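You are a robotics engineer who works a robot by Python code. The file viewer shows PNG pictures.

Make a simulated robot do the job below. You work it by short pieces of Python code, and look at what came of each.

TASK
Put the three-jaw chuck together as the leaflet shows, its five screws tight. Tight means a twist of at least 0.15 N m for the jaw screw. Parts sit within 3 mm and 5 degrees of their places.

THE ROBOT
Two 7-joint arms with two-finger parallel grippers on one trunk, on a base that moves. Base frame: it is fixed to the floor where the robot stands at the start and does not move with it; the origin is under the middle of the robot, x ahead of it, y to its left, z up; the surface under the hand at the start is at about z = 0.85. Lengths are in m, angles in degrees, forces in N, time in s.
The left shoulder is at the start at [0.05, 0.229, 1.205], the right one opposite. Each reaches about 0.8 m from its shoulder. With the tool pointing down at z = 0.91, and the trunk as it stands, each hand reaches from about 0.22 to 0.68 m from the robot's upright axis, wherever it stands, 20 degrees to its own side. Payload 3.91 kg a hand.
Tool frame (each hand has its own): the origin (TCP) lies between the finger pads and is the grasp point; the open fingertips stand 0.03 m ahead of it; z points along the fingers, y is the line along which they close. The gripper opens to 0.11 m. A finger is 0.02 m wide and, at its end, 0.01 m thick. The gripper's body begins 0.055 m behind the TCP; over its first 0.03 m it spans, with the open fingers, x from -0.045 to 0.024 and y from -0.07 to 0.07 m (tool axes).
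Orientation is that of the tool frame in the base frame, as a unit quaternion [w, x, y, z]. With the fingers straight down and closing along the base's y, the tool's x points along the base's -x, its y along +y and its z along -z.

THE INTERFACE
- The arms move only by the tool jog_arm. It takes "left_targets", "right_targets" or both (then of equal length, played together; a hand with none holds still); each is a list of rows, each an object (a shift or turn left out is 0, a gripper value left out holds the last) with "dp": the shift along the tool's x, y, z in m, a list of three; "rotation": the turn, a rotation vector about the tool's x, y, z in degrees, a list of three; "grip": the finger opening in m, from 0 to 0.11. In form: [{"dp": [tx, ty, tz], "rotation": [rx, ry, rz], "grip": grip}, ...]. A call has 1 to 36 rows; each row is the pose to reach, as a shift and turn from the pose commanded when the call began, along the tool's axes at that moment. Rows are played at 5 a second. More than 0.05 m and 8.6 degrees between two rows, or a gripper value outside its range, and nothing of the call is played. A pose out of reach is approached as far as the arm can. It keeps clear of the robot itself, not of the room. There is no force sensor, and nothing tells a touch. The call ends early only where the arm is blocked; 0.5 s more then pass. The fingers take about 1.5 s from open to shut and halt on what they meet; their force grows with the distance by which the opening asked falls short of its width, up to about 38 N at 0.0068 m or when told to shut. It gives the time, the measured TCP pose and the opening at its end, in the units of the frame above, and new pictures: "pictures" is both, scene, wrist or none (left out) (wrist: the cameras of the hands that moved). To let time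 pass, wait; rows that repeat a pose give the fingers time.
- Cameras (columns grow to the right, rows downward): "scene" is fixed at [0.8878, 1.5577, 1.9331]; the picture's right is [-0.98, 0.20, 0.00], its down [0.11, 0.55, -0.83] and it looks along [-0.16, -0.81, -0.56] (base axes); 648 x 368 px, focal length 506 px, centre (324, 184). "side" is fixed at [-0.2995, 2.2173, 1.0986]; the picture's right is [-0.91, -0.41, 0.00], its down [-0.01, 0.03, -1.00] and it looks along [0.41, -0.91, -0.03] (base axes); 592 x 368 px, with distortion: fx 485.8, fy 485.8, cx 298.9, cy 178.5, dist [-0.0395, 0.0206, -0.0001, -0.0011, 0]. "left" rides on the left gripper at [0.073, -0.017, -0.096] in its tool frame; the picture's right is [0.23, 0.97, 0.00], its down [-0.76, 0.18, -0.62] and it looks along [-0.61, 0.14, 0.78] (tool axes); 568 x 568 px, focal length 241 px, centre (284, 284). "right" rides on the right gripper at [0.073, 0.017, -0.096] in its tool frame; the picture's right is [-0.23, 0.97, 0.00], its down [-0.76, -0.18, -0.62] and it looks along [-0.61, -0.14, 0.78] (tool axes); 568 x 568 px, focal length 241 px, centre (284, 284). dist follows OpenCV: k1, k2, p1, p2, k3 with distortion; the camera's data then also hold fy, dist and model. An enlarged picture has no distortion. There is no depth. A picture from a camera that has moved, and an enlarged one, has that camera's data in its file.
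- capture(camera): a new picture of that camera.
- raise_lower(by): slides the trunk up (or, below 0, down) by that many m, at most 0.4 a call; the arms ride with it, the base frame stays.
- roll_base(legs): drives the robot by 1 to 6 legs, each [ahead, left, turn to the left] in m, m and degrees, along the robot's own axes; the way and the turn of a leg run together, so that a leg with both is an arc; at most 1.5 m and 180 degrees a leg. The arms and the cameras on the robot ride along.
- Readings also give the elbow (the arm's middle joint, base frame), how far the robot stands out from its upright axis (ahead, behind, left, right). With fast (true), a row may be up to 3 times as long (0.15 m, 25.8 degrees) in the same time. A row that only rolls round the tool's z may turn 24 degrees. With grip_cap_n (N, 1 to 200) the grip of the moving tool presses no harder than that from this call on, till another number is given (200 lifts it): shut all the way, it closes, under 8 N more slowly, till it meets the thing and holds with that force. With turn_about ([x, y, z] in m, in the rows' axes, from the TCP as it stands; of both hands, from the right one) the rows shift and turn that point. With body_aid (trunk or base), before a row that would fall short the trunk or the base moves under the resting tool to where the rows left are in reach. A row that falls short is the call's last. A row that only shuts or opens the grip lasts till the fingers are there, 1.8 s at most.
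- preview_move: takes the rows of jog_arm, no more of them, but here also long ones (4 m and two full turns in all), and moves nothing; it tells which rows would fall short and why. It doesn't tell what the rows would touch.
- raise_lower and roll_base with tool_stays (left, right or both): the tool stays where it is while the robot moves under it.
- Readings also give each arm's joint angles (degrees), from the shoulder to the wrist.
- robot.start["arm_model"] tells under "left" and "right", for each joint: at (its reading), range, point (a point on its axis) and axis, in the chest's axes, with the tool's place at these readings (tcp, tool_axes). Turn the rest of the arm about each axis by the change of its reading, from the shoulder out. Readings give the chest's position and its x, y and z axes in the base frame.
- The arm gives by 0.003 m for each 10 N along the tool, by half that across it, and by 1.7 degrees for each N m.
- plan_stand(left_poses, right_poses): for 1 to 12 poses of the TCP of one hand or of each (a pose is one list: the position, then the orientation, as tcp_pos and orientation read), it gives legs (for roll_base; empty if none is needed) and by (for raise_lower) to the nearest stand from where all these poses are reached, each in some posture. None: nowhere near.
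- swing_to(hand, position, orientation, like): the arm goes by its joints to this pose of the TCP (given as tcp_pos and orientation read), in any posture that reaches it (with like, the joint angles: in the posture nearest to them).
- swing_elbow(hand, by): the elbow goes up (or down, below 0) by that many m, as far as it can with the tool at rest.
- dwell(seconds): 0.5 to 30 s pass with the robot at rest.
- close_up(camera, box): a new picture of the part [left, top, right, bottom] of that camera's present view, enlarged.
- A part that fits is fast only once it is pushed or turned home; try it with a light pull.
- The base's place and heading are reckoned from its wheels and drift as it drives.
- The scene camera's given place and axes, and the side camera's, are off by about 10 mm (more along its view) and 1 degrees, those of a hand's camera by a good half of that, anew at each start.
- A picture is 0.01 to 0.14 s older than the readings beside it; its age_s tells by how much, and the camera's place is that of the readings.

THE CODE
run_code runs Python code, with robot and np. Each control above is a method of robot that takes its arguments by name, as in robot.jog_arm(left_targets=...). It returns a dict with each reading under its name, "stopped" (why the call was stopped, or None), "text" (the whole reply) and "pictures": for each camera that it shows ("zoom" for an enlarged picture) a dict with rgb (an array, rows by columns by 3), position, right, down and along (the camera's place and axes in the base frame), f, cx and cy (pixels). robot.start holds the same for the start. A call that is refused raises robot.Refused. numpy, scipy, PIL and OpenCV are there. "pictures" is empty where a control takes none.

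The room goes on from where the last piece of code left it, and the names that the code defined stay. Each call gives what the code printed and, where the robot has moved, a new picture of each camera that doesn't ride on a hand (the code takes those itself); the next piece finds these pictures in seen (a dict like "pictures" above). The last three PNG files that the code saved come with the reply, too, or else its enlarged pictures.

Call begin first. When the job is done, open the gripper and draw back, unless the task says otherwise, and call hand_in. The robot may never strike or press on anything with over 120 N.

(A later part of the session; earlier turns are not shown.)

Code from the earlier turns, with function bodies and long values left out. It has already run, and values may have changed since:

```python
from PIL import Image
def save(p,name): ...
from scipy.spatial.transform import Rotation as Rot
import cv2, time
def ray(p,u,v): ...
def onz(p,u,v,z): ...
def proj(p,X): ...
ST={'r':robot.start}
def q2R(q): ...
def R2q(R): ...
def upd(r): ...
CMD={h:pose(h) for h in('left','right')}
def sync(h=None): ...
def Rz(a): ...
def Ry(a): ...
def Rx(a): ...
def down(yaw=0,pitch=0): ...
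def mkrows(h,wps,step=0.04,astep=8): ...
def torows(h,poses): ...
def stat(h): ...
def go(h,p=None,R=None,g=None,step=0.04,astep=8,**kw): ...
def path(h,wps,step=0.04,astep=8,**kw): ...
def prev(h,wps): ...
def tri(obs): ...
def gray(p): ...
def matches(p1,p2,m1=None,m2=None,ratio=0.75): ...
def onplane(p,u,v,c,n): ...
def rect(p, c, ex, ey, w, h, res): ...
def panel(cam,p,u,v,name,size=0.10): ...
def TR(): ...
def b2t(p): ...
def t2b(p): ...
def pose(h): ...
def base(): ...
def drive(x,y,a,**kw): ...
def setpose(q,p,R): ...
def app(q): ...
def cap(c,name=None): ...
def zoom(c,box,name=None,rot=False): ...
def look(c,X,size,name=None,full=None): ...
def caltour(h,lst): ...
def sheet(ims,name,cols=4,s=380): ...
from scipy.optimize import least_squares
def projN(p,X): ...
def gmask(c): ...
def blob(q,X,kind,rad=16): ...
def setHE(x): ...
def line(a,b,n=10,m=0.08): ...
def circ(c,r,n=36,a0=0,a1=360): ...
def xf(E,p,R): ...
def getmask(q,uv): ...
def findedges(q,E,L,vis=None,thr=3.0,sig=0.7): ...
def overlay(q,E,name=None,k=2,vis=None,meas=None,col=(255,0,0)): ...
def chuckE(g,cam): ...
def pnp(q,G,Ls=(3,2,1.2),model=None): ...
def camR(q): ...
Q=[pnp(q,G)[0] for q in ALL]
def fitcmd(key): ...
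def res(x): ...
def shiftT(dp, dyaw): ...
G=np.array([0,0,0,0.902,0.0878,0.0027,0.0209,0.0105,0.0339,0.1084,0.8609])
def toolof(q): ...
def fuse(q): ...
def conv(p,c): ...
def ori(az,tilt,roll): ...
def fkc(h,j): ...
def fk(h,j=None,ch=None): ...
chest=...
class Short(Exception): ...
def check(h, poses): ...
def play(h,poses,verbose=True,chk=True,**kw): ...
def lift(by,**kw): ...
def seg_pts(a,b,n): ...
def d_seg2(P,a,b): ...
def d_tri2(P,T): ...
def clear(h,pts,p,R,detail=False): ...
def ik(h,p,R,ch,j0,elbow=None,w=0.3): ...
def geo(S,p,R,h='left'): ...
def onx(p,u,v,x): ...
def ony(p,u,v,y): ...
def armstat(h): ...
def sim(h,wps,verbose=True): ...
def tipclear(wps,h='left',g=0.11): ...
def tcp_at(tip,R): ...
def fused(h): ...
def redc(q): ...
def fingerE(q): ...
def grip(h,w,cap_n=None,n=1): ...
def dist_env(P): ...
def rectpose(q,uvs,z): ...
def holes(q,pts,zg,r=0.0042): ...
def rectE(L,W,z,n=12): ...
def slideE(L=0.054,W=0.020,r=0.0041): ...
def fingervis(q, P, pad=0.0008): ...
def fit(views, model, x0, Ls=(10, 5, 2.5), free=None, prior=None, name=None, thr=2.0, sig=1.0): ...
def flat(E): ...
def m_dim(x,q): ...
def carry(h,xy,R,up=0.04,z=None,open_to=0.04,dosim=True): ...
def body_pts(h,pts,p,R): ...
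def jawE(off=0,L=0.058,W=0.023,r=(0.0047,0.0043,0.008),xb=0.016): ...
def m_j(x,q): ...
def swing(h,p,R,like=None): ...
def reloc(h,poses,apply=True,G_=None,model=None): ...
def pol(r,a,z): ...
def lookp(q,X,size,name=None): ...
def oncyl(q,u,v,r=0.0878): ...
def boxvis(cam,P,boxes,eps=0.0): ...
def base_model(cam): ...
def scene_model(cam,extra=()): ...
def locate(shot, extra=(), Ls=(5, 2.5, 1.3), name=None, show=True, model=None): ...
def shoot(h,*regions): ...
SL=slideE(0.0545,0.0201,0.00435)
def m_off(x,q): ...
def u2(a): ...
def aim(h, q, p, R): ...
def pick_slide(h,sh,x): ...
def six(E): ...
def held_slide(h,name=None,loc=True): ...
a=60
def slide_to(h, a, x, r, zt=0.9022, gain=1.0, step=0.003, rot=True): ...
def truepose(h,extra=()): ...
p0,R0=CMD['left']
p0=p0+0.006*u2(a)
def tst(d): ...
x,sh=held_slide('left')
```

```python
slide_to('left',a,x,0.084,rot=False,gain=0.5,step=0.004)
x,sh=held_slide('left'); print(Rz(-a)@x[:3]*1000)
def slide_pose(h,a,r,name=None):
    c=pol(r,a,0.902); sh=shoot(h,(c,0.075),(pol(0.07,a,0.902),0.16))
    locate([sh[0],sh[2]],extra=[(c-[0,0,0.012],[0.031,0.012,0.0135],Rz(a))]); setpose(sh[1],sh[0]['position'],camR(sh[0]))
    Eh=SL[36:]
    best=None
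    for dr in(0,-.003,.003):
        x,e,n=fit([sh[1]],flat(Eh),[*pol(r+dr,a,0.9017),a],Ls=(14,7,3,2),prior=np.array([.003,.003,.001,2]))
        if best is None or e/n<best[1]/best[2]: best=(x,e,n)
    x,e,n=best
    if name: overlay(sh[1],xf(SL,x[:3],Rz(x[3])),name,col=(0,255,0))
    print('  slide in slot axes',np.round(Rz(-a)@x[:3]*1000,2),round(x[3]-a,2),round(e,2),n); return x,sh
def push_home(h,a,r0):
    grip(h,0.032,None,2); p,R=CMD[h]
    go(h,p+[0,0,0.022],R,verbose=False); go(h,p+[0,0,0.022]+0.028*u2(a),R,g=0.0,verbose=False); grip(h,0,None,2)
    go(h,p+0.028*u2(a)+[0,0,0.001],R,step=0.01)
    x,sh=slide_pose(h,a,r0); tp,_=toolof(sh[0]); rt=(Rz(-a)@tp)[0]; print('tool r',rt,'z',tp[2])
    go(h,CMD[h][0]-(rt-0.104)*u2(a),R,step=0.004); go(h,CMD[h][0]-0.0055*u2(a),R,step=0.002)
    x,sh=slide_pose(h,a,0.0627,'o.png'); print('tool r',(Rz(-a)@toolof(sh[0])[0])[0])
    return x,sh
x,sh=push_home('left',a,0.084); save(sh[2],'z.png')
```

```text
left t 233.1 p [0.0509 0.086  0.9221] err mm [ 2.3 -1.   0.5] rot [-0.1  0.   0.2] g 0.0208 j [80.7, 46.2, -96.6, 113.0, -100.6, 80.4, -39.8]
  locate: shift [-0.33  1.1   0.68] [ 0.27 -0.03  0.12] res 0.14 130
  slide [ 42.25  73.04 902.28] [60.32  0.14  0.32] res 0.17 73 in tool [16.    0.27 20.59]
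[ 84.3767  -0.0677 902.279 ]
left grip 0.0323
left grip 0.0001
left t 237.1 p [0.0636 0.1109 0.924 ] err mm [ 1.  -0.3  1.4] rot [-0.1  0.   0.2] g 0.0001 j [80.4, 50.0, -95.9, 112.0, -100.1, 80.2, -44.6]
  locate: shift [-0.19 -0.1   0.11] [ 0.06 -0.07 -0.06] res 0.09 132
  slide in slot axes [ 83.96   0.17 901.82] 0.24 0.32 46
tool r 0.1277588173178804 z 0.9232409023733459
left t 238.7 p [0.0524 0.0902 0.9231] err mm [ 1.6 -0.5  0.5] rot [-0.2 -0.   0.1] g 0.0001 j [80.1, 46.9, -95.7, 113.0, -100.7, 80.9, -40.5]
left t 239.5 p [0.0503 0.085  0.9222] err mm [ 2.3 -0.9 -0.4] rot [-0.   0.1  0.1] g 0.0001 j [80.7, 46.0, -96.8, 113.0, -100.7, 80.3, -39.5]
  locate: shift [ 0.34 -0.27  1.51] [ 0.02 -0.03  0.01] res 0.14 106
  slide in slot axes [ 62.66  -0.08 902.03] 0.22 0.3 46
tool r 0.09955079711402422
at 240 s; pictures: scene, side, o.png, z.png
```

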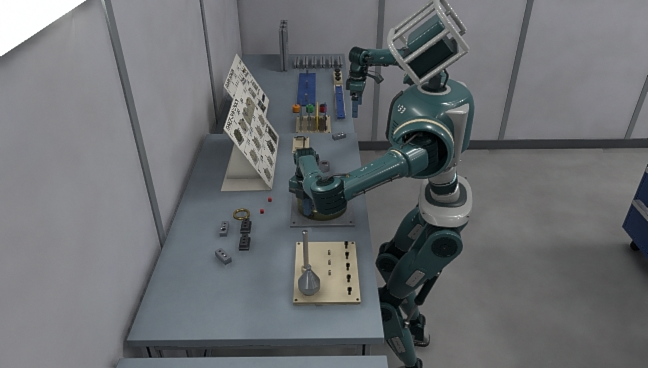

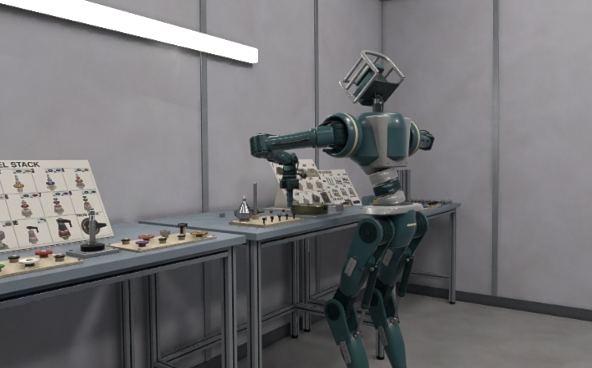

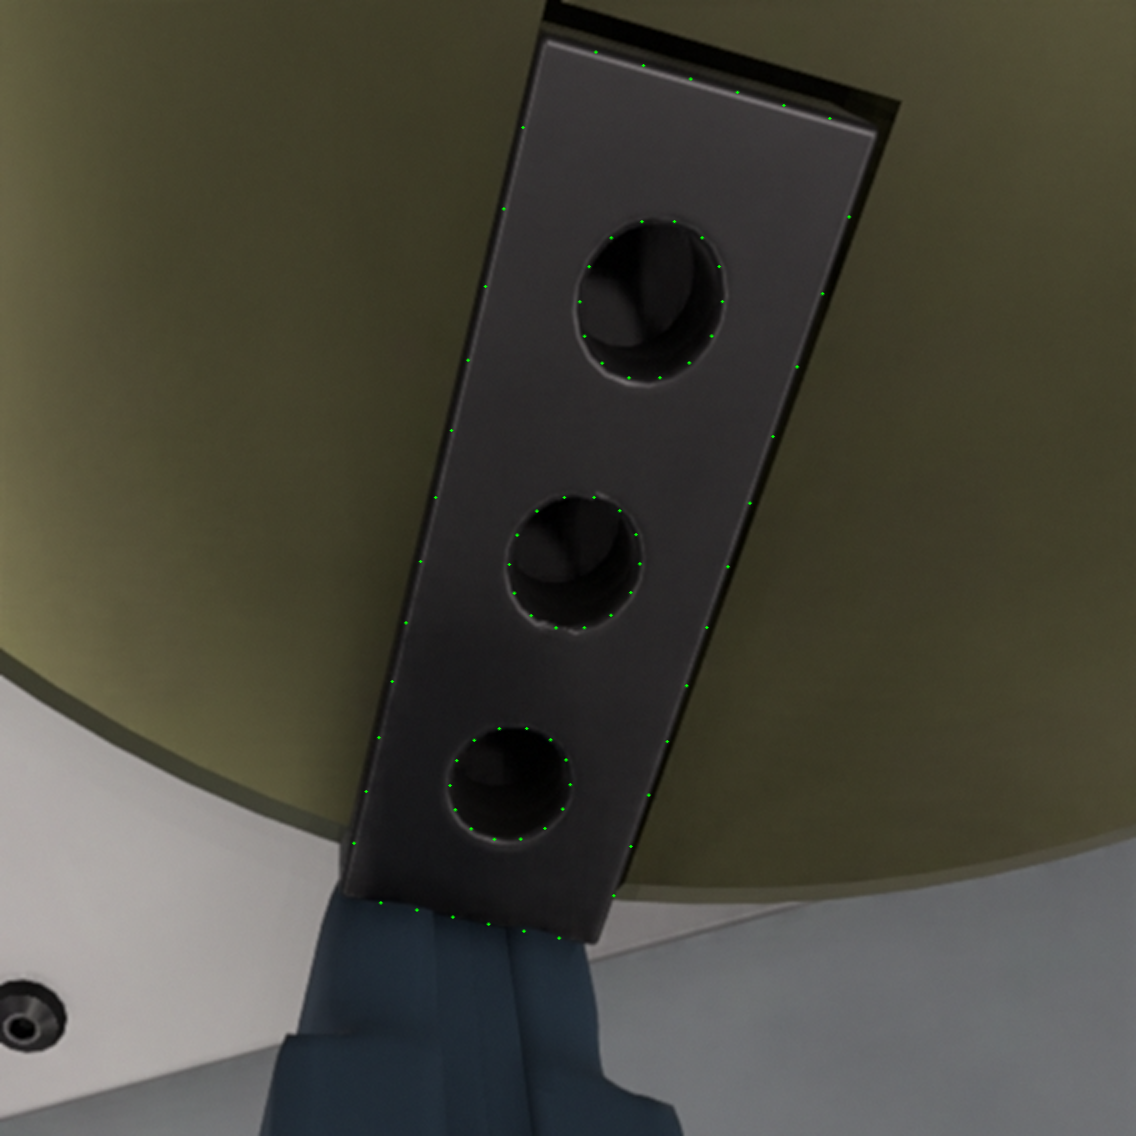

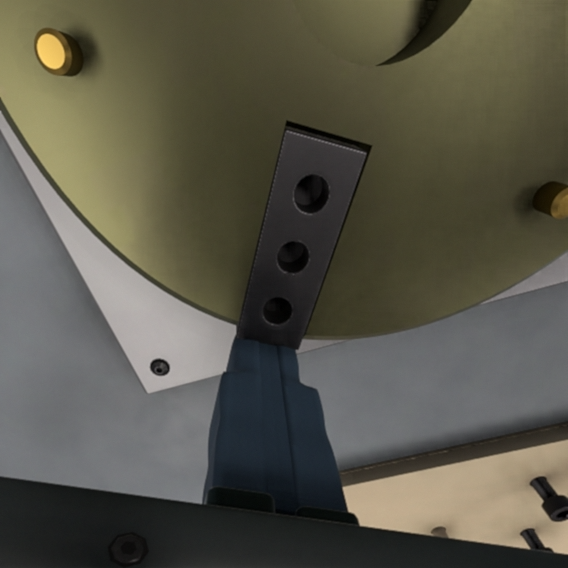

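```python
go('left',CMD['left'][0]-0.002*u2(a),None)
x,sh=slide_pose('left',a,0.0627); print('tool r',(Rz(-a)@toolof(sh[0])[0])[0])
go('left',CMD['left'][0]+0.012*u2(a),None,step=0.006); go('left',CMD['left'][0]+[0,0,0.04],None,g=0.042)
x,sh=slide_pose('left',a,0.0627)
wp=[([0.255,0.12,0.935],down(90),0.042)]; sim('left',wp); path('left',wp)
sh=shoot('left',([0.26,0.11,0.87],0.09))
x,e,n=fit(sh[1:],flat(SL),[0.259,0.109,0.873,90],Ls=(25,12,5,2),prior=np.array([.01,.01,.002,5]),name='o.png'); print(np.round(x*1000,2),e,n)
```

```text
left t 240.0 p [0.0498 0.0852 0.9225] err mm [ 2.8  1.  -0.1] rot [ 0.1 -0.1  0.2] g 0.0001 j [80.7, 45.9, -96.9, 113.2, -100.9, 80.6, -39.1]
  locate: shift [-0.16  0.19  1.94] [ 0.06 -0.    0.01] res 0.1 104
  slide in slot axes [ 62.71   0.11 901.93] 0.41 0.23 46
tool r 0.0994144034760186
left t 240.9 p [0.0538 0.0941 0.923 ] err mm [ 0.8 -0.4  0.4] rot [-0.2  0.1  0.1] g 0.0001 j [80.6, 47.4, -96.7, 112.7, -100.5, 80.1, -41.2]
left t 241.6 p [0.0537 0.0948 0.9623] err mm [ 0.7  0.3 -0.3] rot [-0.4 -0.   0.1] g 0.0424 j [84.4, 48.4, -93.7, 114.9, -96.1, 84.2, -40.8]
  locate: shift [-0.07 -0.59  1.46] [ 0.06 -0.12  0.02] res 0.1 141
  slide in slot axes [ 62.6    0.12 901.87] 0.56 0.42 46
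worst (0.09747429414435163, 'elbow', 'rod', array([0.255, 0.12 , 0.935])) end j [ 82.  31. -92.  59. -93.  82. -50.] elbow [0.0163 0.2972 1.1699]
left t 243.3 p [0.2563 0.1206 0.9364] err mm [1.3 0.6 1.4] rot [-0.2  0.1  0. ] g 0.0424 j [81.7, 30.6, -90.4, 58.2, -93.4, 82.1, -50.1]
[  258.59   111.81   873.53 90341.1 ] 0.26301854859166407 82
at 243 s; pictures: scene, side, o.png
```

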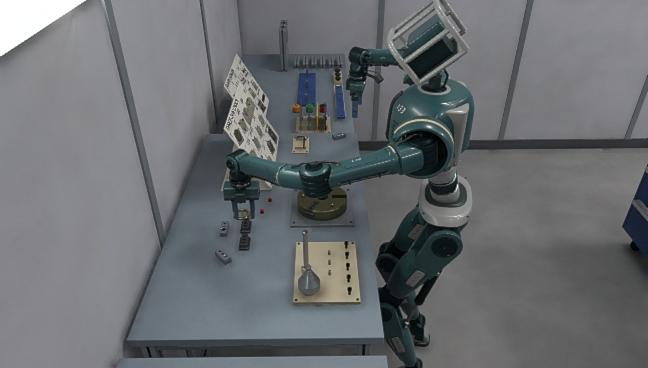

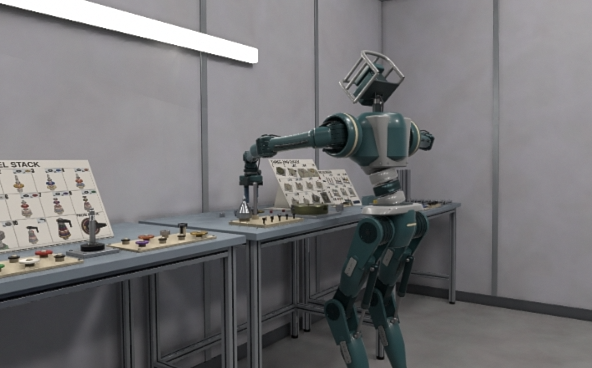

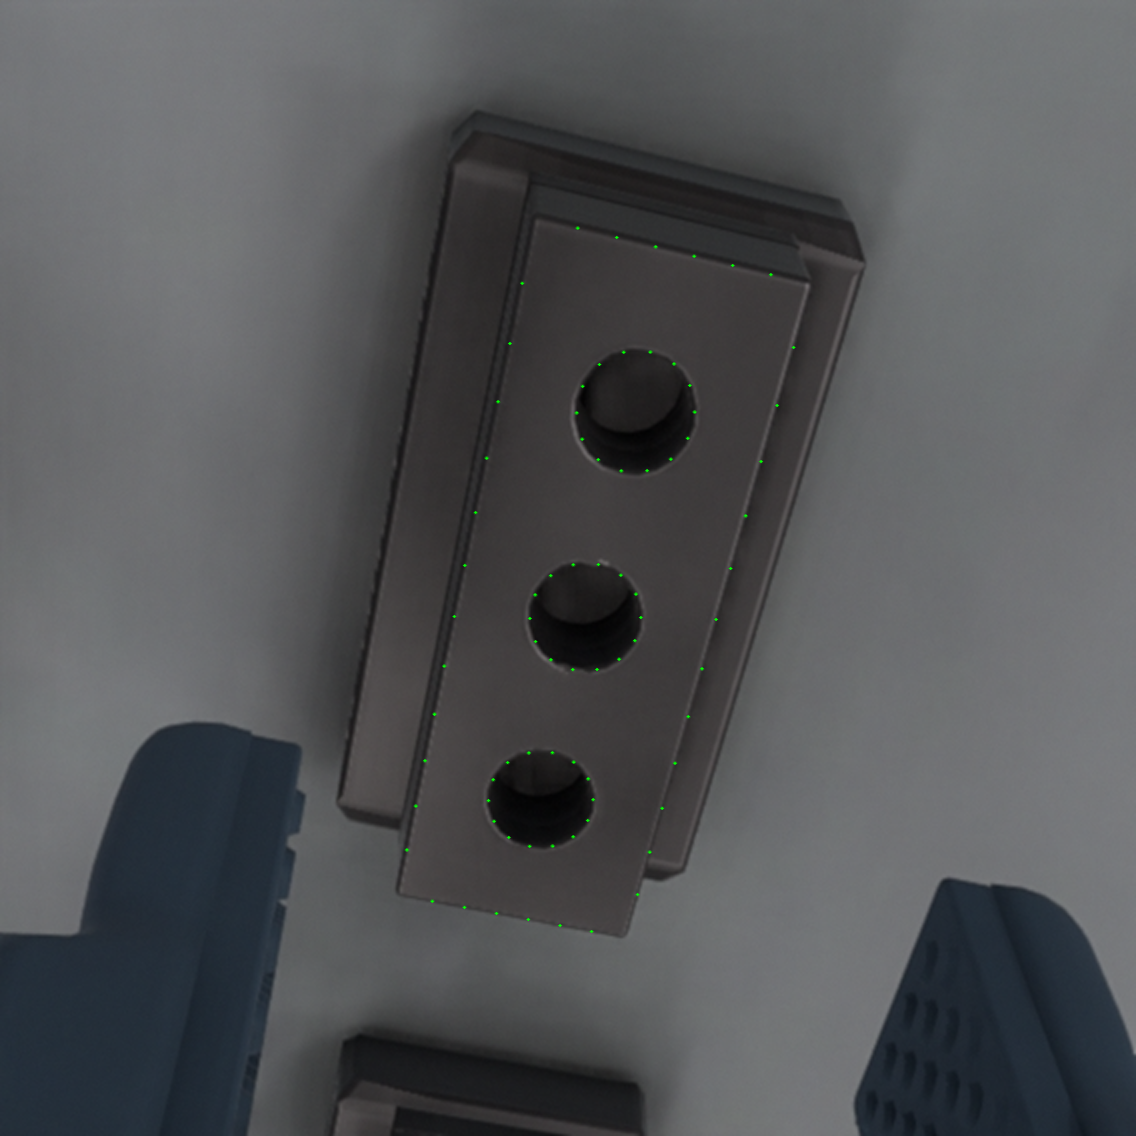

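```python
pick_slide('left',sh,x)
a=-60; R=down(a)
wp=[([0.14,0.02,0.99],down(15)),(pol(0.14,a,0.97),R),(pol(0.124+0.016,a,0.902+0.0205),R)]
sim('left',wp); path('left',wp,step=0.02)
x,sh=held_slide('left','o.png'); print(Rz(-a)@x[:3]*1000); save(sh[2],'z.png')
```

```text
left t 244.9 p [0.259  0.1274 0.8942] err mm [ 1.3 -0.4  1.4] rot [-0.2  0.1 -0.3] g 0.0341 j [77.7, 29.5, -91.1, 54.3, -94.3, 77.8, -52.5]
left grip 0.0202
left t 247.2 p [0.2581 0.1275 0.9631] err mm [ 0.5 -0.2  0.3] rot [-0.2  0.1 -0.3] g 0.0202 j [84.1, 31.8, -89.5, 59.3, -92.7, 85.2, -50.3]
worst (0.06870088683440619, 'body', 'chuck', array([ 0.07 , -0.121,  0.922])) end j [  81.    7.  -96.   79.  -97.   82. -155.] elbow [0.0225 0.172  1.1589]
left t 252.2 p [ 0.0715 -0.1211  0.9238] err mm [1.5 0.2 1.3] rot [-0.2  0.1  0.1] g 0.0202 j [81.4, 7.3, -95.7, 78.6, -97.1, 81.6, -155.6]
  locate: shift [-0.29  1.3   1.8 ] [-0.58 -0.15  0.02] res 0.12 122
  slide [  63.06 -105.18  905.17] [-59.63  -0.77  -1.01] res 0.42 74 in tool [17.38  0.06 20.09]
[122.6168   2.0278 905.1663]
at 252 s; pictures: scene, side, o.png, z.png
```

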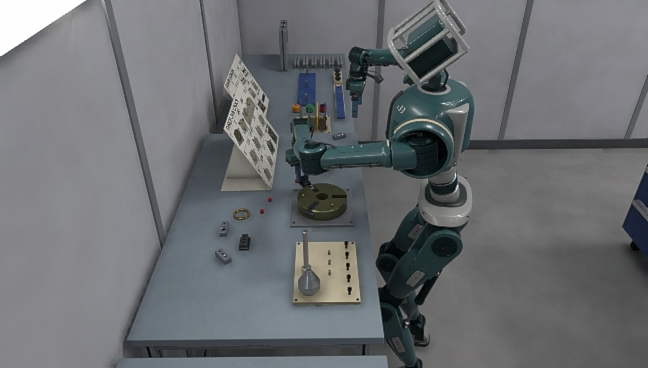

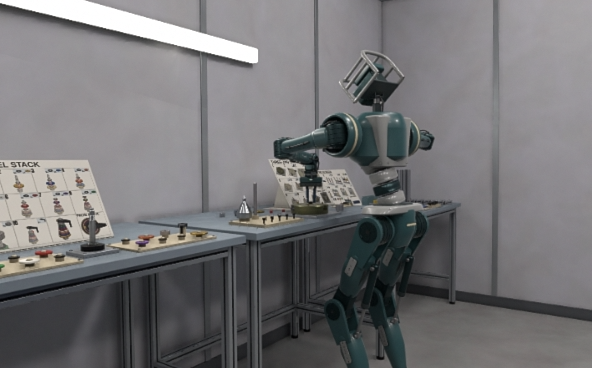

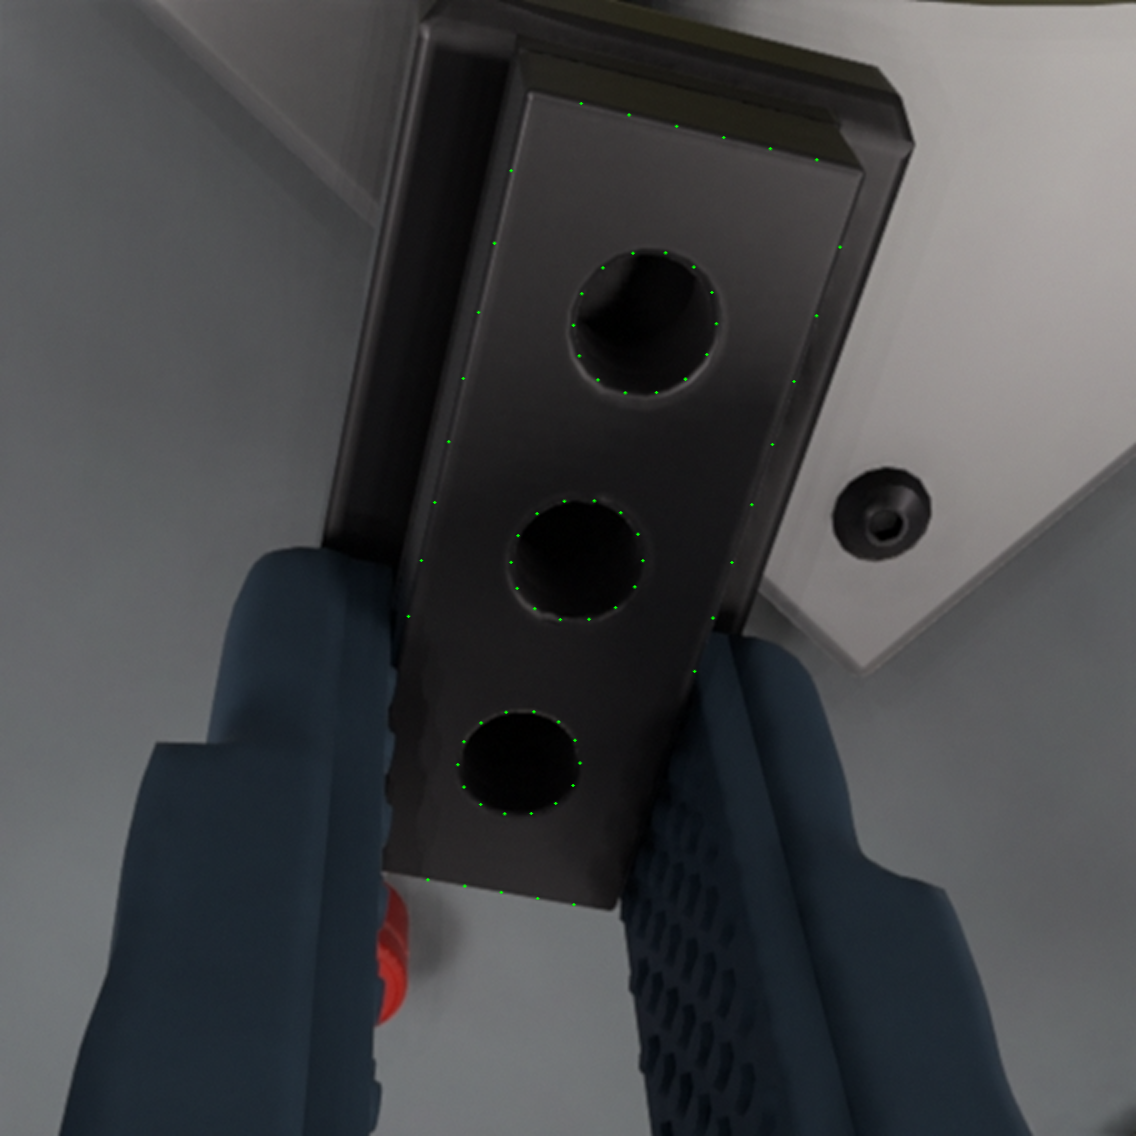

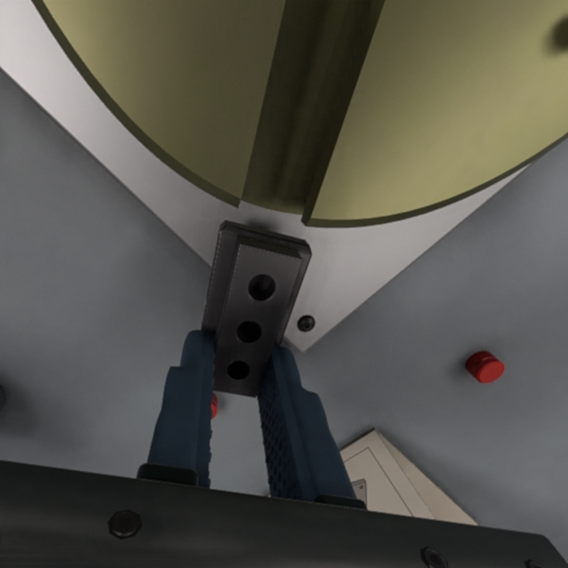

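```python
E,V=scene_model(sh[0]['position']); V&=fingervis(sh[0],E[:,:3])
overlay(sh[0],E,'o.png',vis=V,col=(255,0,255)); overlay(sh[2],E,'o2.png',vis=V,col=(255,0,255))
```

```text
at 252 s; pictures: o.png, o2.png
```

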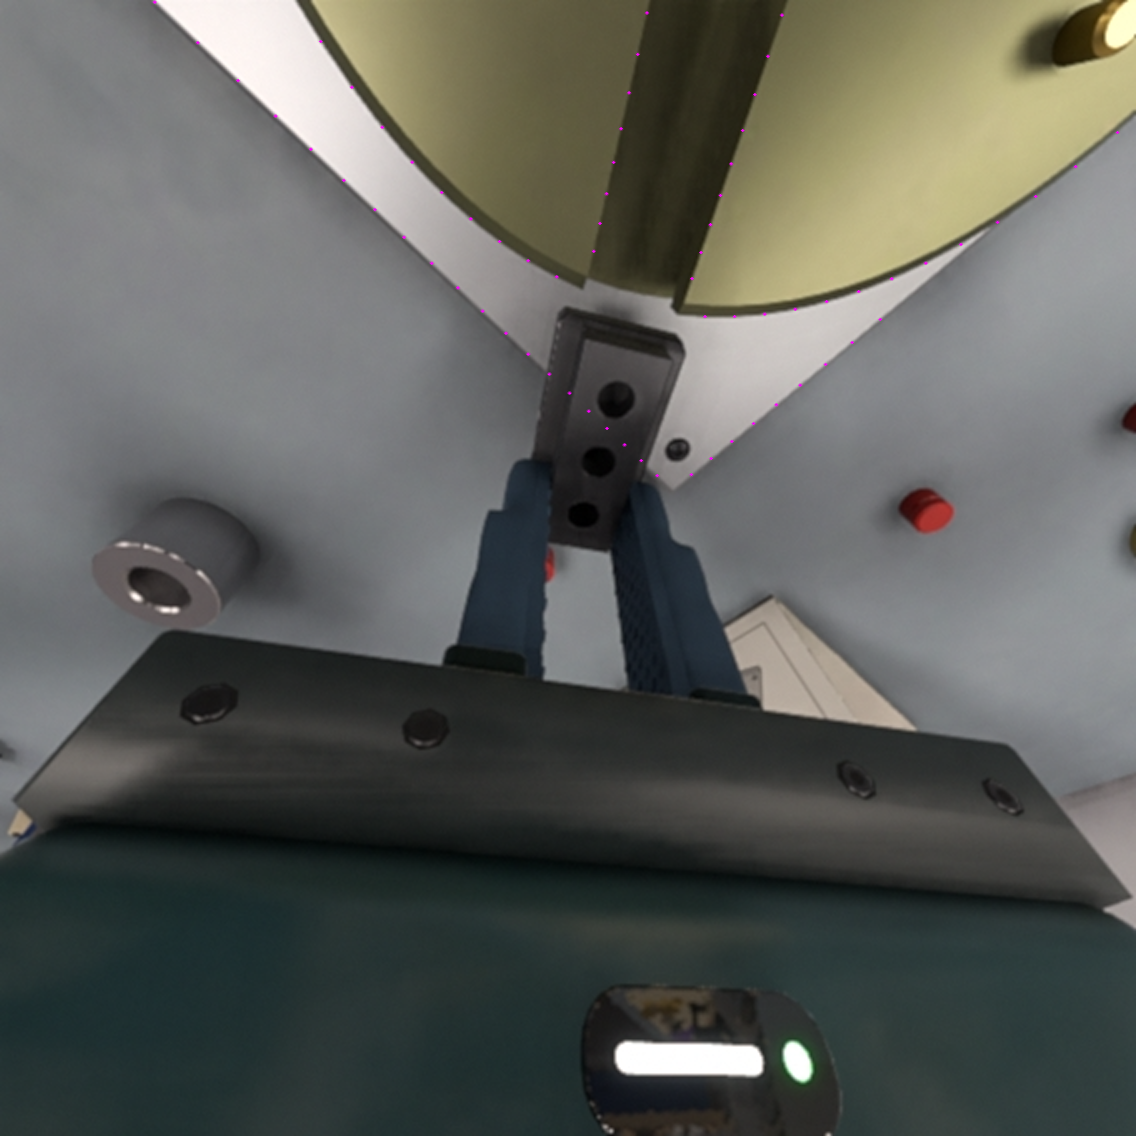

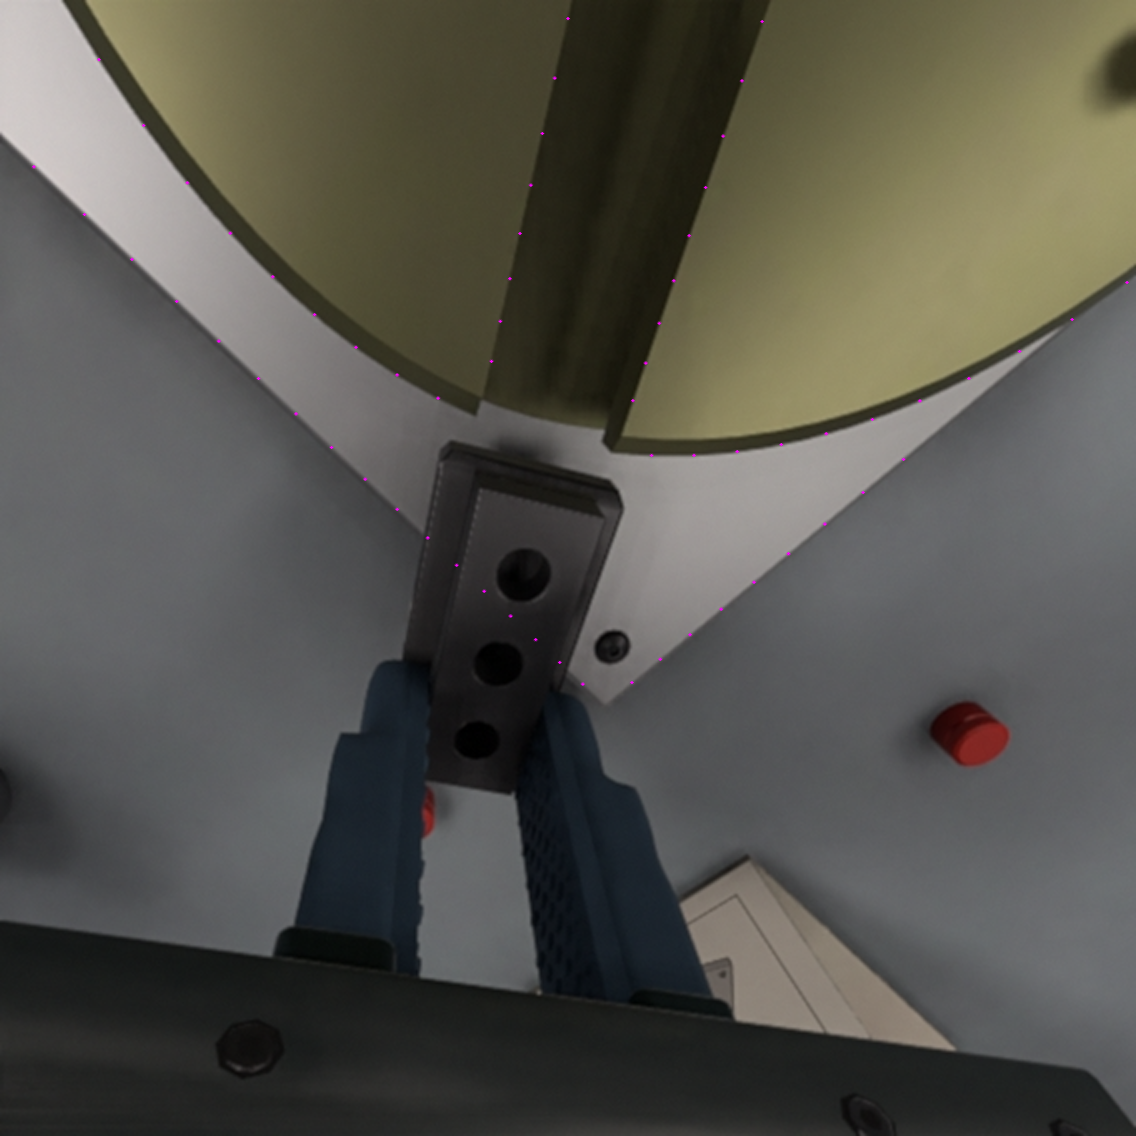

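```python
# the calibration views, brought into the present bench frame by their own fits
Gold=np.array([-4.56e-3,-3.17e-3,-0.14355,0.90249]); QQ=[]
for q in Q:
    q2=dict(q); R_=Rz(-Gold[2]); setpose(q2,R_@(q['position']-[Gold[0],Gold[1],0])+[0,0,0.902-Gold[3]],R_@camR(q)); QQ.append(q2)
def extraE(g,cam):
    rin,sp,sr,sz,nr,nrad,nz=g; Es=[];V=[]
    for a_ in(180,60,-60):
        e=circ([0,0,0.902],rin,24,a_+11,a_+109); Es.append(e); V.append(np.ones(24,bool))
        Es.append(circ(pol(nr,a_+180,nz),nrad,10)); V.append(np.ones(10,bool))
    for sx in(-1,1):
        for sy in(-1,1):
            c=np.array([sx*sp,sy*sp,sz]); e=circ(c,sr,12); Es.append(e); d=cam-c
            t=(0.902-sz)/d[2]; hid=np.linalg.norm(c[:2]+d[:2]*t)<0.096
            n=(e[:,:2]-c[:2])/sr; V.append(((n@d[:2])/d[2]>-0.6)&(not hid))
    return np.vstack(Es),np.concatenate(V)
g0=np.array([0.0848,0.096,0.0045,0.862,0.067,0.003,0.9115])
gx,e,n=fit(QQ,lambda x,q:extraE(x,q['position']),g0,Ls=(2.5,1.5,1.0),thr=4,sig=.7); print(np.round(gx*1000,2),e,n)
E,V=extraE(gx,sh[0]['position']); overlay(sh[2],E,'o2.png',vis=V,col=(255,0,255))
E,V=extraE(gx,QQ[1]['position']); overlay(QQ[1],E,'o.png',vis=V,col=(255,0,255))
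```

```text
[ 85.08  96.31   4.13 862.68  67.4    2.46 910.92] 0.22089953897545292 2643
at 252 s; pictures: o2.png, o.png
```

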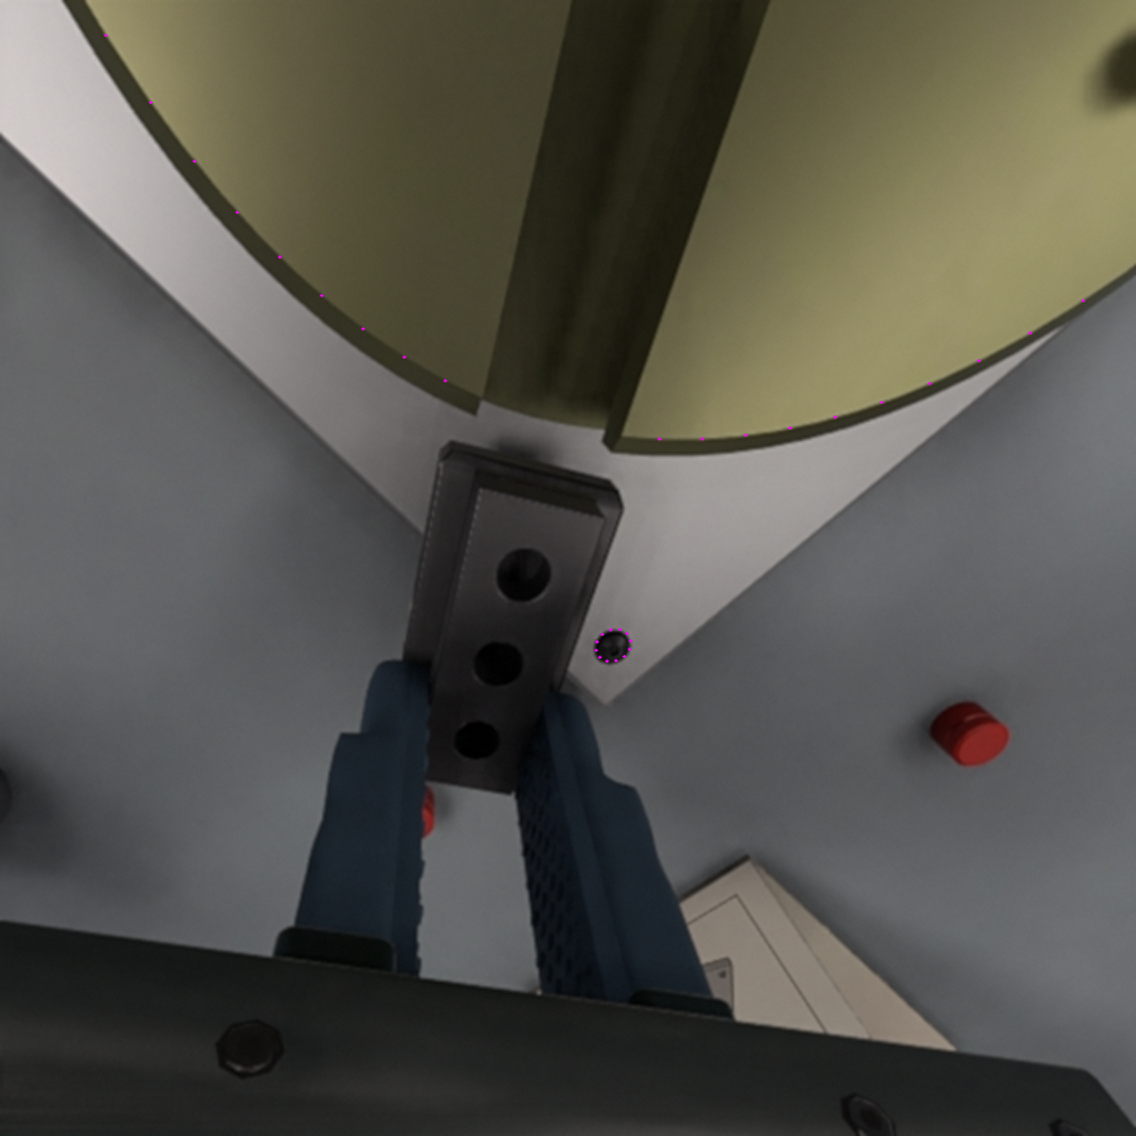

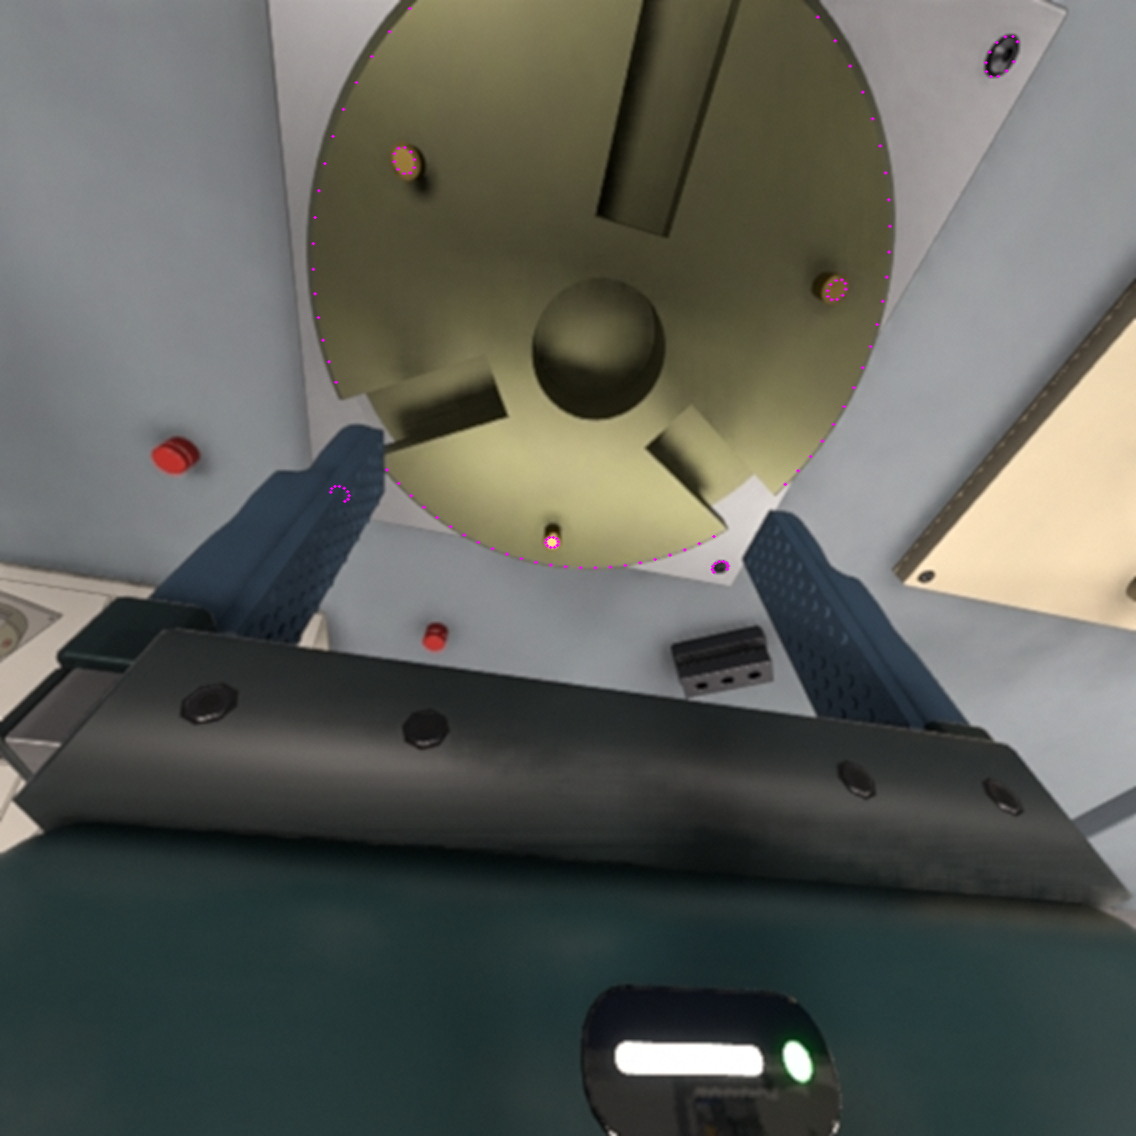

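```python
def base_model(cam):
    E,V=chuckE(G,cam)
    rim=abs(E[:,2]-(G[3]-G[5]))<1e-6; n=E[:,:2]/np.maximum(np.linalg.norm(E[:,:2],axis=1),1e-9)[:,None]; d=cam-E[:,:3]
    V&=~(rim&((d[:,:2]*n).sum(1)+d[:,2]<0.012))
    V&=~((E[:,2]<0.87)&(np.arange(len(E))%3>0))
    return E,V
def extra_model(cam):
    E,V=extraE(gx,cam); rim=abs(E[:,2]-0.902)<1e-6; n=E[:,:2]/np.linalg.norm(E[:,:2],axis=1)[:,None]; d=cam-E[:,:3]
    s=((d[:,:2]*n).sum(1)+d[:,2])/np.linalg.norm(d,axis=1)
    return E,V&~(rim&(s<0.45)&(s>-0.02))
MODEL=[base_model,extra_model]
def locate(shot,extra=(),Ls=(5,2.5,1.3),name=None,show=True,model=None):
    for q in shot: fuse(app(q))
    p0=shot[0]['position'].copy(); R0=camR(shot[0]).copy(); tp=toolof(shot[0])[0]; y=np.zeros(6)
    def put(y):
        dR=Rot.from_rotvec(y[3:]).as_matrix()
        for q in shot: setpose(q,tp+y[:3]+dR@(p0-tp),dR@R0)
    for L in Ls:
        put(y); E,V=(model or scene_model)(shot[0]['position'],extra); V=V&fingervis(shot[0],E[:,:3],0.0015)
        M=[findedges(q,E,L*max(1,q['f']/240.8)**(1 if L>2 else .5),V,3,.7 if q['f']<300 else 1.0) for q in shot]
        def f(y):
            put(y); return np.concatenate([((projN(q,E[:,:3])-m)*n).sum(1)[ok]*(240.8/q['f'])**.5 for q,(m,n,ok) in zip(shot,M)]+[np.tile(np.r_[y[:3]/0.001*.3,y[3:]/np.radians([.1,.1,.15])*.6]/10,100)])
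        s=least_squares(f,y,loss='cauchy',f_scale=max(L/5,.25),x_scale='jac'); y=s.x
    r=f(y)[:-600]
    if show: print('  locate: shift',np.round(y[:3]*1000,2),np.round(np.degrees(y[3:]),2),'res',round(float(np.median(abs(r))),2),len(r))
    if name: overlay(shot[0],E,name,vis=M[0][2],col=(255,0,255))
    return toolof(shot[0])
x,sh=held_slide('left'); print(Rz(-a)@x[:3]*1000)
slide_to('left',a,x,0.1185,rot=False)
x,sh=held_slide('left'); print(Rz(-a)@x[:3]*1000); save(sh[2],'z.png')
```

```text
locate: shift [-0.09  1.14  1.08] [-0.04 -0.05  0.13] res 0.15 144
  slide [  63.19 -105.16  904.6 ] [-59.52  -0.26  -0.78] res 0.44 74 in tool [17.38  0.06 20.09]
[122.6691   2.1478 904.5958]
left t 253.0 p [ 0.068  -0.1176  0.921 ] err mm [1.9 1.1 0.8] rot [-0.2  0.1  0.1] g 0.0202 j [81.1, 8.0, -96.0, 80.0, -97.4, 81.3, -154.8]
  locate: shift [-0.17  1.08  1.41] [-0.05 -0.06  0.1 ] res 0.14 158
  slide [  59.26 -101.54  901.71] [-59.42  -0.14  -0.58] res 0.57 75 in tool [17.43  0.09 19.94]
[117.5685   0.5459 901.7111]
at 253 s; pictures: scene, side, z.png
```

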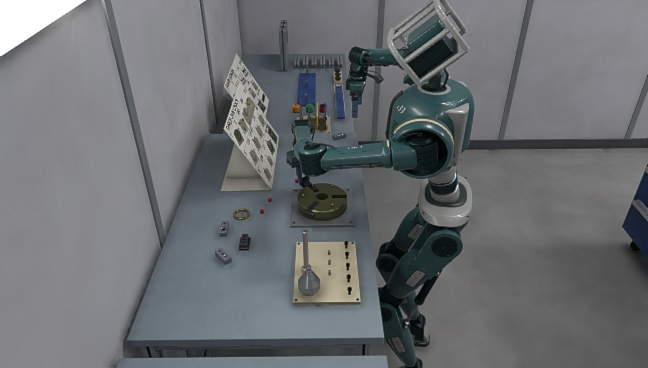

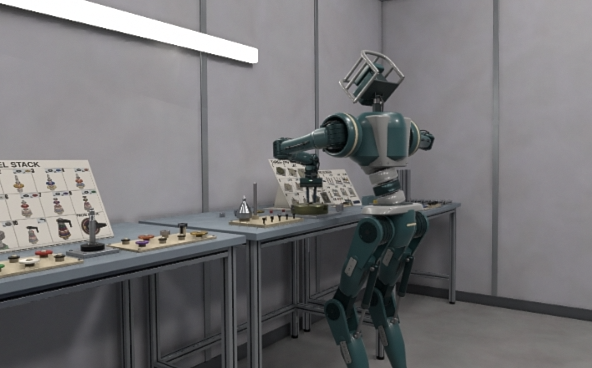

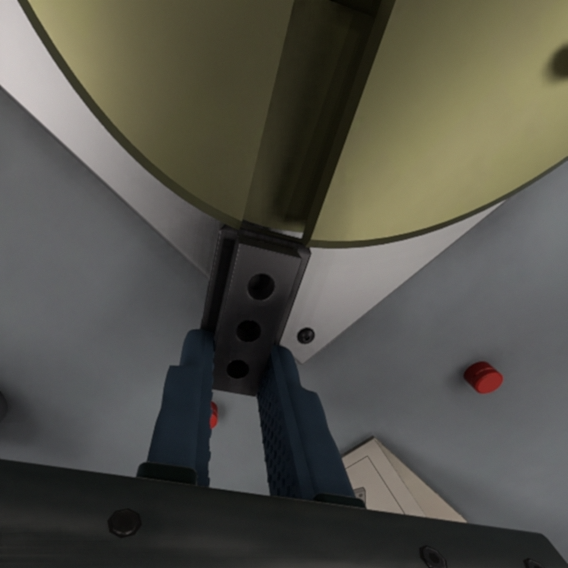

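```python
slide_to('left',a,x,0.108,rot=True,gain=0.7,step=0.002)
x,sh=held_slide('left'); s_=Rz(-a)@x[:3]*1000; print(s_); assert s_[0]<109.5
slide_to('left',a,x,0.084,rot=False,gain=0.5,step=0.004)
x,sh=held_slide('left'); s_=Rz(-a)@x[:3]*1000; print(s_); assert s_[0]<86
x,sh=push_home('left',a,0.084); save(sh[2],'z.png')
```

```text
left t 254.3 p [ 0.0621 -0.1114  0.9218] err mm [ 1.4 -0.6  1.4] rot [-0.2  0.3  0.1] g 0.0202 j [81.3, 9.5, -96.3, 83.0, -97.7, 81.5, -153.9]
  locate: shift [1.2  0.51 0.31] [-0.01  0.08  0.22] res 0.24 97
  slide [ 54.94 -95.22 902.05] [-59.72   0.01  -0.7 ] res 0.49 73 in tool [17.41  0.12 19.98]
[109.9339  -0.0328 902.0544]
Traceback (most recent call last):
  File "code85", line 3, in <module>
    x,sh=held_slide('left'); s_=Rz(-a)@x[:3]*1000; print(s_); assert s_[0]<109.5
                                                                     ^^^^^^^^^^^
AssertionError
at 254 s; pictures: scene, side, 561_zoom.png, 562_zoom.png
```

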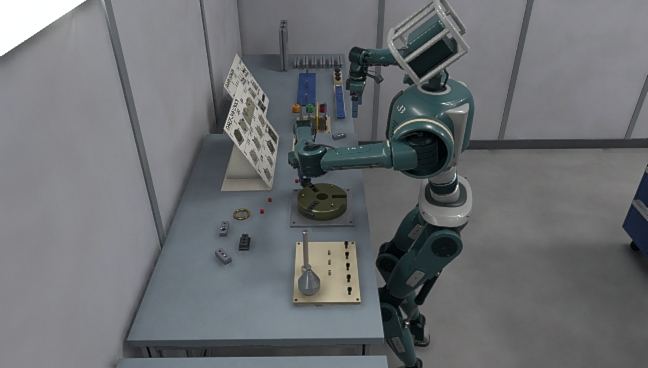

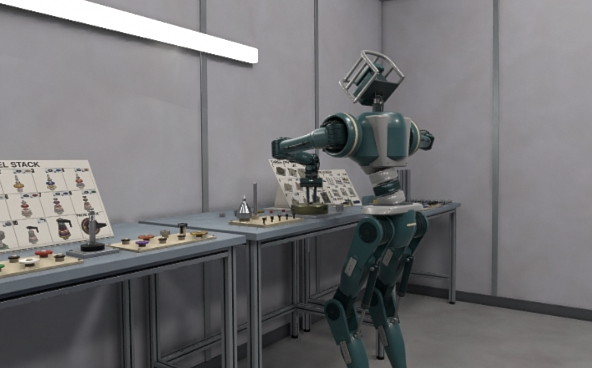

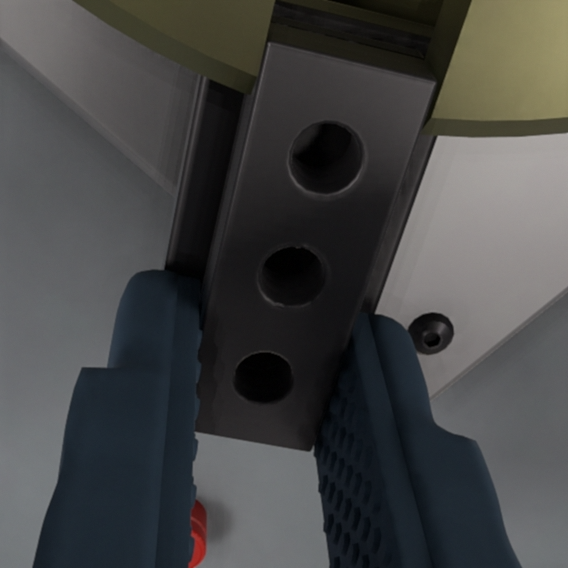

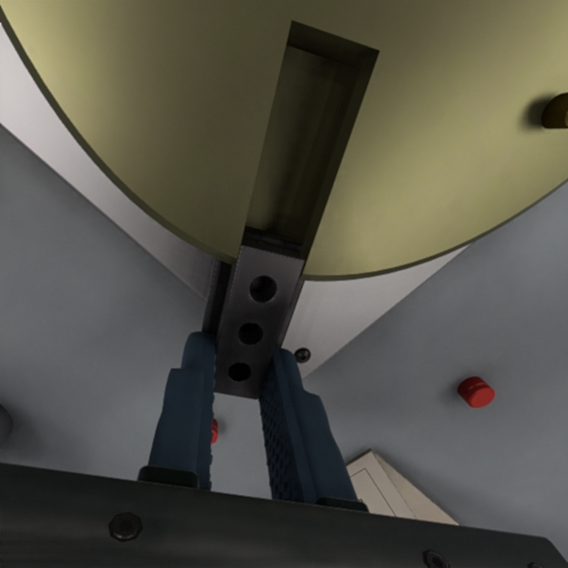

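```python
def locate(shot,extra=(),name=None,show=True,model=None,rng=0.003):
    for q in shot: fuse(app(q))
    p0=shot[0]['position'].copy(); R0=camR(shot[0]).copy(); tp=toolof(shot[0])[0]
    def put(y):
        dR=Rot.from_rotvec(y[3:]).as_matrix()
        for q in shot: setpose(q,tp+y[:3]+dR@(p0-tp),dR@R0)
    E,V=(model or scene_model)(p0,extra); V=V&fingervis(shot[0],E[:,:3],0.0015); E=E[V]
    # coarse search over shifts on the full picture
    q=shot[0]; im=cv2.GaussianBlur(q['rgb'].astype(np.float32),(0,0),0.8); gx_=cv2.Sobel(im,-1,1,0)/8; gy_=cv2.Sobel(im,-1,0,1)/8
    uv=projN(q,E[:,:3]); ok=getmask(q,uv); Ek=E[ok]; t=projN(q,Ek[:,:3]+Ek[:,3:]*1e-4)-uv[ok]; t/=np.linalg.norm(t,axis=1)[:,None]
    s1=np.arange(-rng,rng+1e-6,0.0005); D=np.array([[i,j,k] for i in s1 for j in s1 for k in np.arange(-.002,.0021,.001)])
    U=(projN(q,Ek[None,:,:3]-D[:,None])-.5).astype(np.float32)
    a_=cv2.remap(gx_,U[...,0],U[...,1],cv2.INTER_LINEAR); b_=cv2.remap(gy_,U[...,0],U[...,1],cv2.INTER_LINEAR)
    sc=np.sqrt(np.linalg.norm(-a_*t[None,:,1:2]+b_*t[None,:,0:1],axis=2)).mean(1)
    y=np.r_[D[sc.argmax()],0,0,0]
    for L in(2,1.3,1.0):
        put(y); M=[findedges(q,E,L*max(1,q['f']/240.8)**.7,None,3,.7 if q['f']<300 else 1.0) for q in shot]
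        def f(y):
            put(y); return np.concatenate([((projN(q,E[:,:3])-m)*n).sum(1)[ok]*(240.8/q['f'])**.5 for q,(m,n,ok) in zip(shot,M)]+[np.tile(np.r_[y[:3]/0.001*.3,y[3:]/np.radians([.1,.1,.15])*.6]/10,100)])
        s=least_squares(f,y,loss='cauchy',f_scale=max(L/5,.25),x_scale='jac'); y=s.x
    r=f(y)[:-600]; tot=sum(getmask(q,projN(q,E[:,:3])).sum() for q in shot)
    if show: print('  locate: shift',np.round(y[:3]*1000,2),np.round(np.degrees(y[3:]),2),'res',round(float(np.median(abs(r))),2),len(r),'/',tot)
    if name: overlay(shot[0],E,name,col=(255,0,255))
    return toolof(shot[0])
x,sh=held_slide('left'); s_=Rz(-a)@x[:3]*1000; print(s_); assert s_[0]<109.5
slide_to('left',a,x,0.084,rot=False,gain=0.5,step=0.004)
x,sh=held_slide('left'); s_=Rz(-a)@x[:3]*1000; print(s_); assert s_[0]<86
x,sh=push_home('left',a,0.084); save(sh[2],'z.png')
```

```text
locate: shift [-0.07  2.38  0.5 ] [-0.04 -0.08  0.11] res 0.12 167 / 167
  slide [ 53.75 -93.33 902.25] [-59.78  -0.06  -0.64] res 0.5 73 in tool [17.42  0.12 19.94]
[107.697   -0.1184 902.2541]
left t 255.8 p [ 0.0511 -0.0894  0.9213] err mm [2.1 0.8 0.9] rot [-0.2  0.3  0.1] g 0.0202 j [81.4, 13.4, -96.8, 89.2, -98.4, 81.3, -151.4]
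  locate: shift [0.08 0.56 0.88] [-0.04 -0.02  0.08] res 0.18 178 / 186
  slide [ 42.69 -73.9  902.5 ] [-59.95   0.14  -0.24] res 0.46 75 in tool [17.48  0.05 19.8 ]
[ 85.3441   0.0263 902.5025]
left grip 0.032
left grip 0.0
left t 259.6 p [ 0.0646 -0.1157  0.9218] err mm [ 1.7 -1.2  0.4] rot [-0.3 -0.1  0.3] g 0.0 j [81.3, 8.6, -96.4, 81.6, -97.8, 81.3, -154.2]
  locate: shift [0.26 1.84 0.93] [-0.02 -0.03  0.04] res 0.12 151 / 151
  slide in slot axes [ 85.15   0.22 901.74] 0.01 0.55 46
tool r 0.13040963654135718 z 0.9220059728468321
left t 261.3 p [ 0.0526 -0.0921  0.9214] err mm [ 2.9 -0.6 -0. ] rot [-0.3 -0.1  0. ] g 0.0 j [81.6, 13.3, -96.8, 89.2, -98.6, 81.2, -151.3]
left t 262.2 p [ 0.0499 -0.0882  0.923 ] err mm [ 2.9 -1.4  1.6] rot [-0.3  0.   0.3] g 0.0 j [81.6, 14.1, -96.9, 90.5, -98.7, 81.2, -150.7]
  locate: shift [0.02 1.85 0.76] [-0.05 -0.06  0.05] res 0.16 147 / 155
  slide in slot axes [ 63.14   0.56 900.57] 0.4 0.56 42
tool r 0.09931001244544978
at 262 s; pictures: scene, side, o.png, z.png
```

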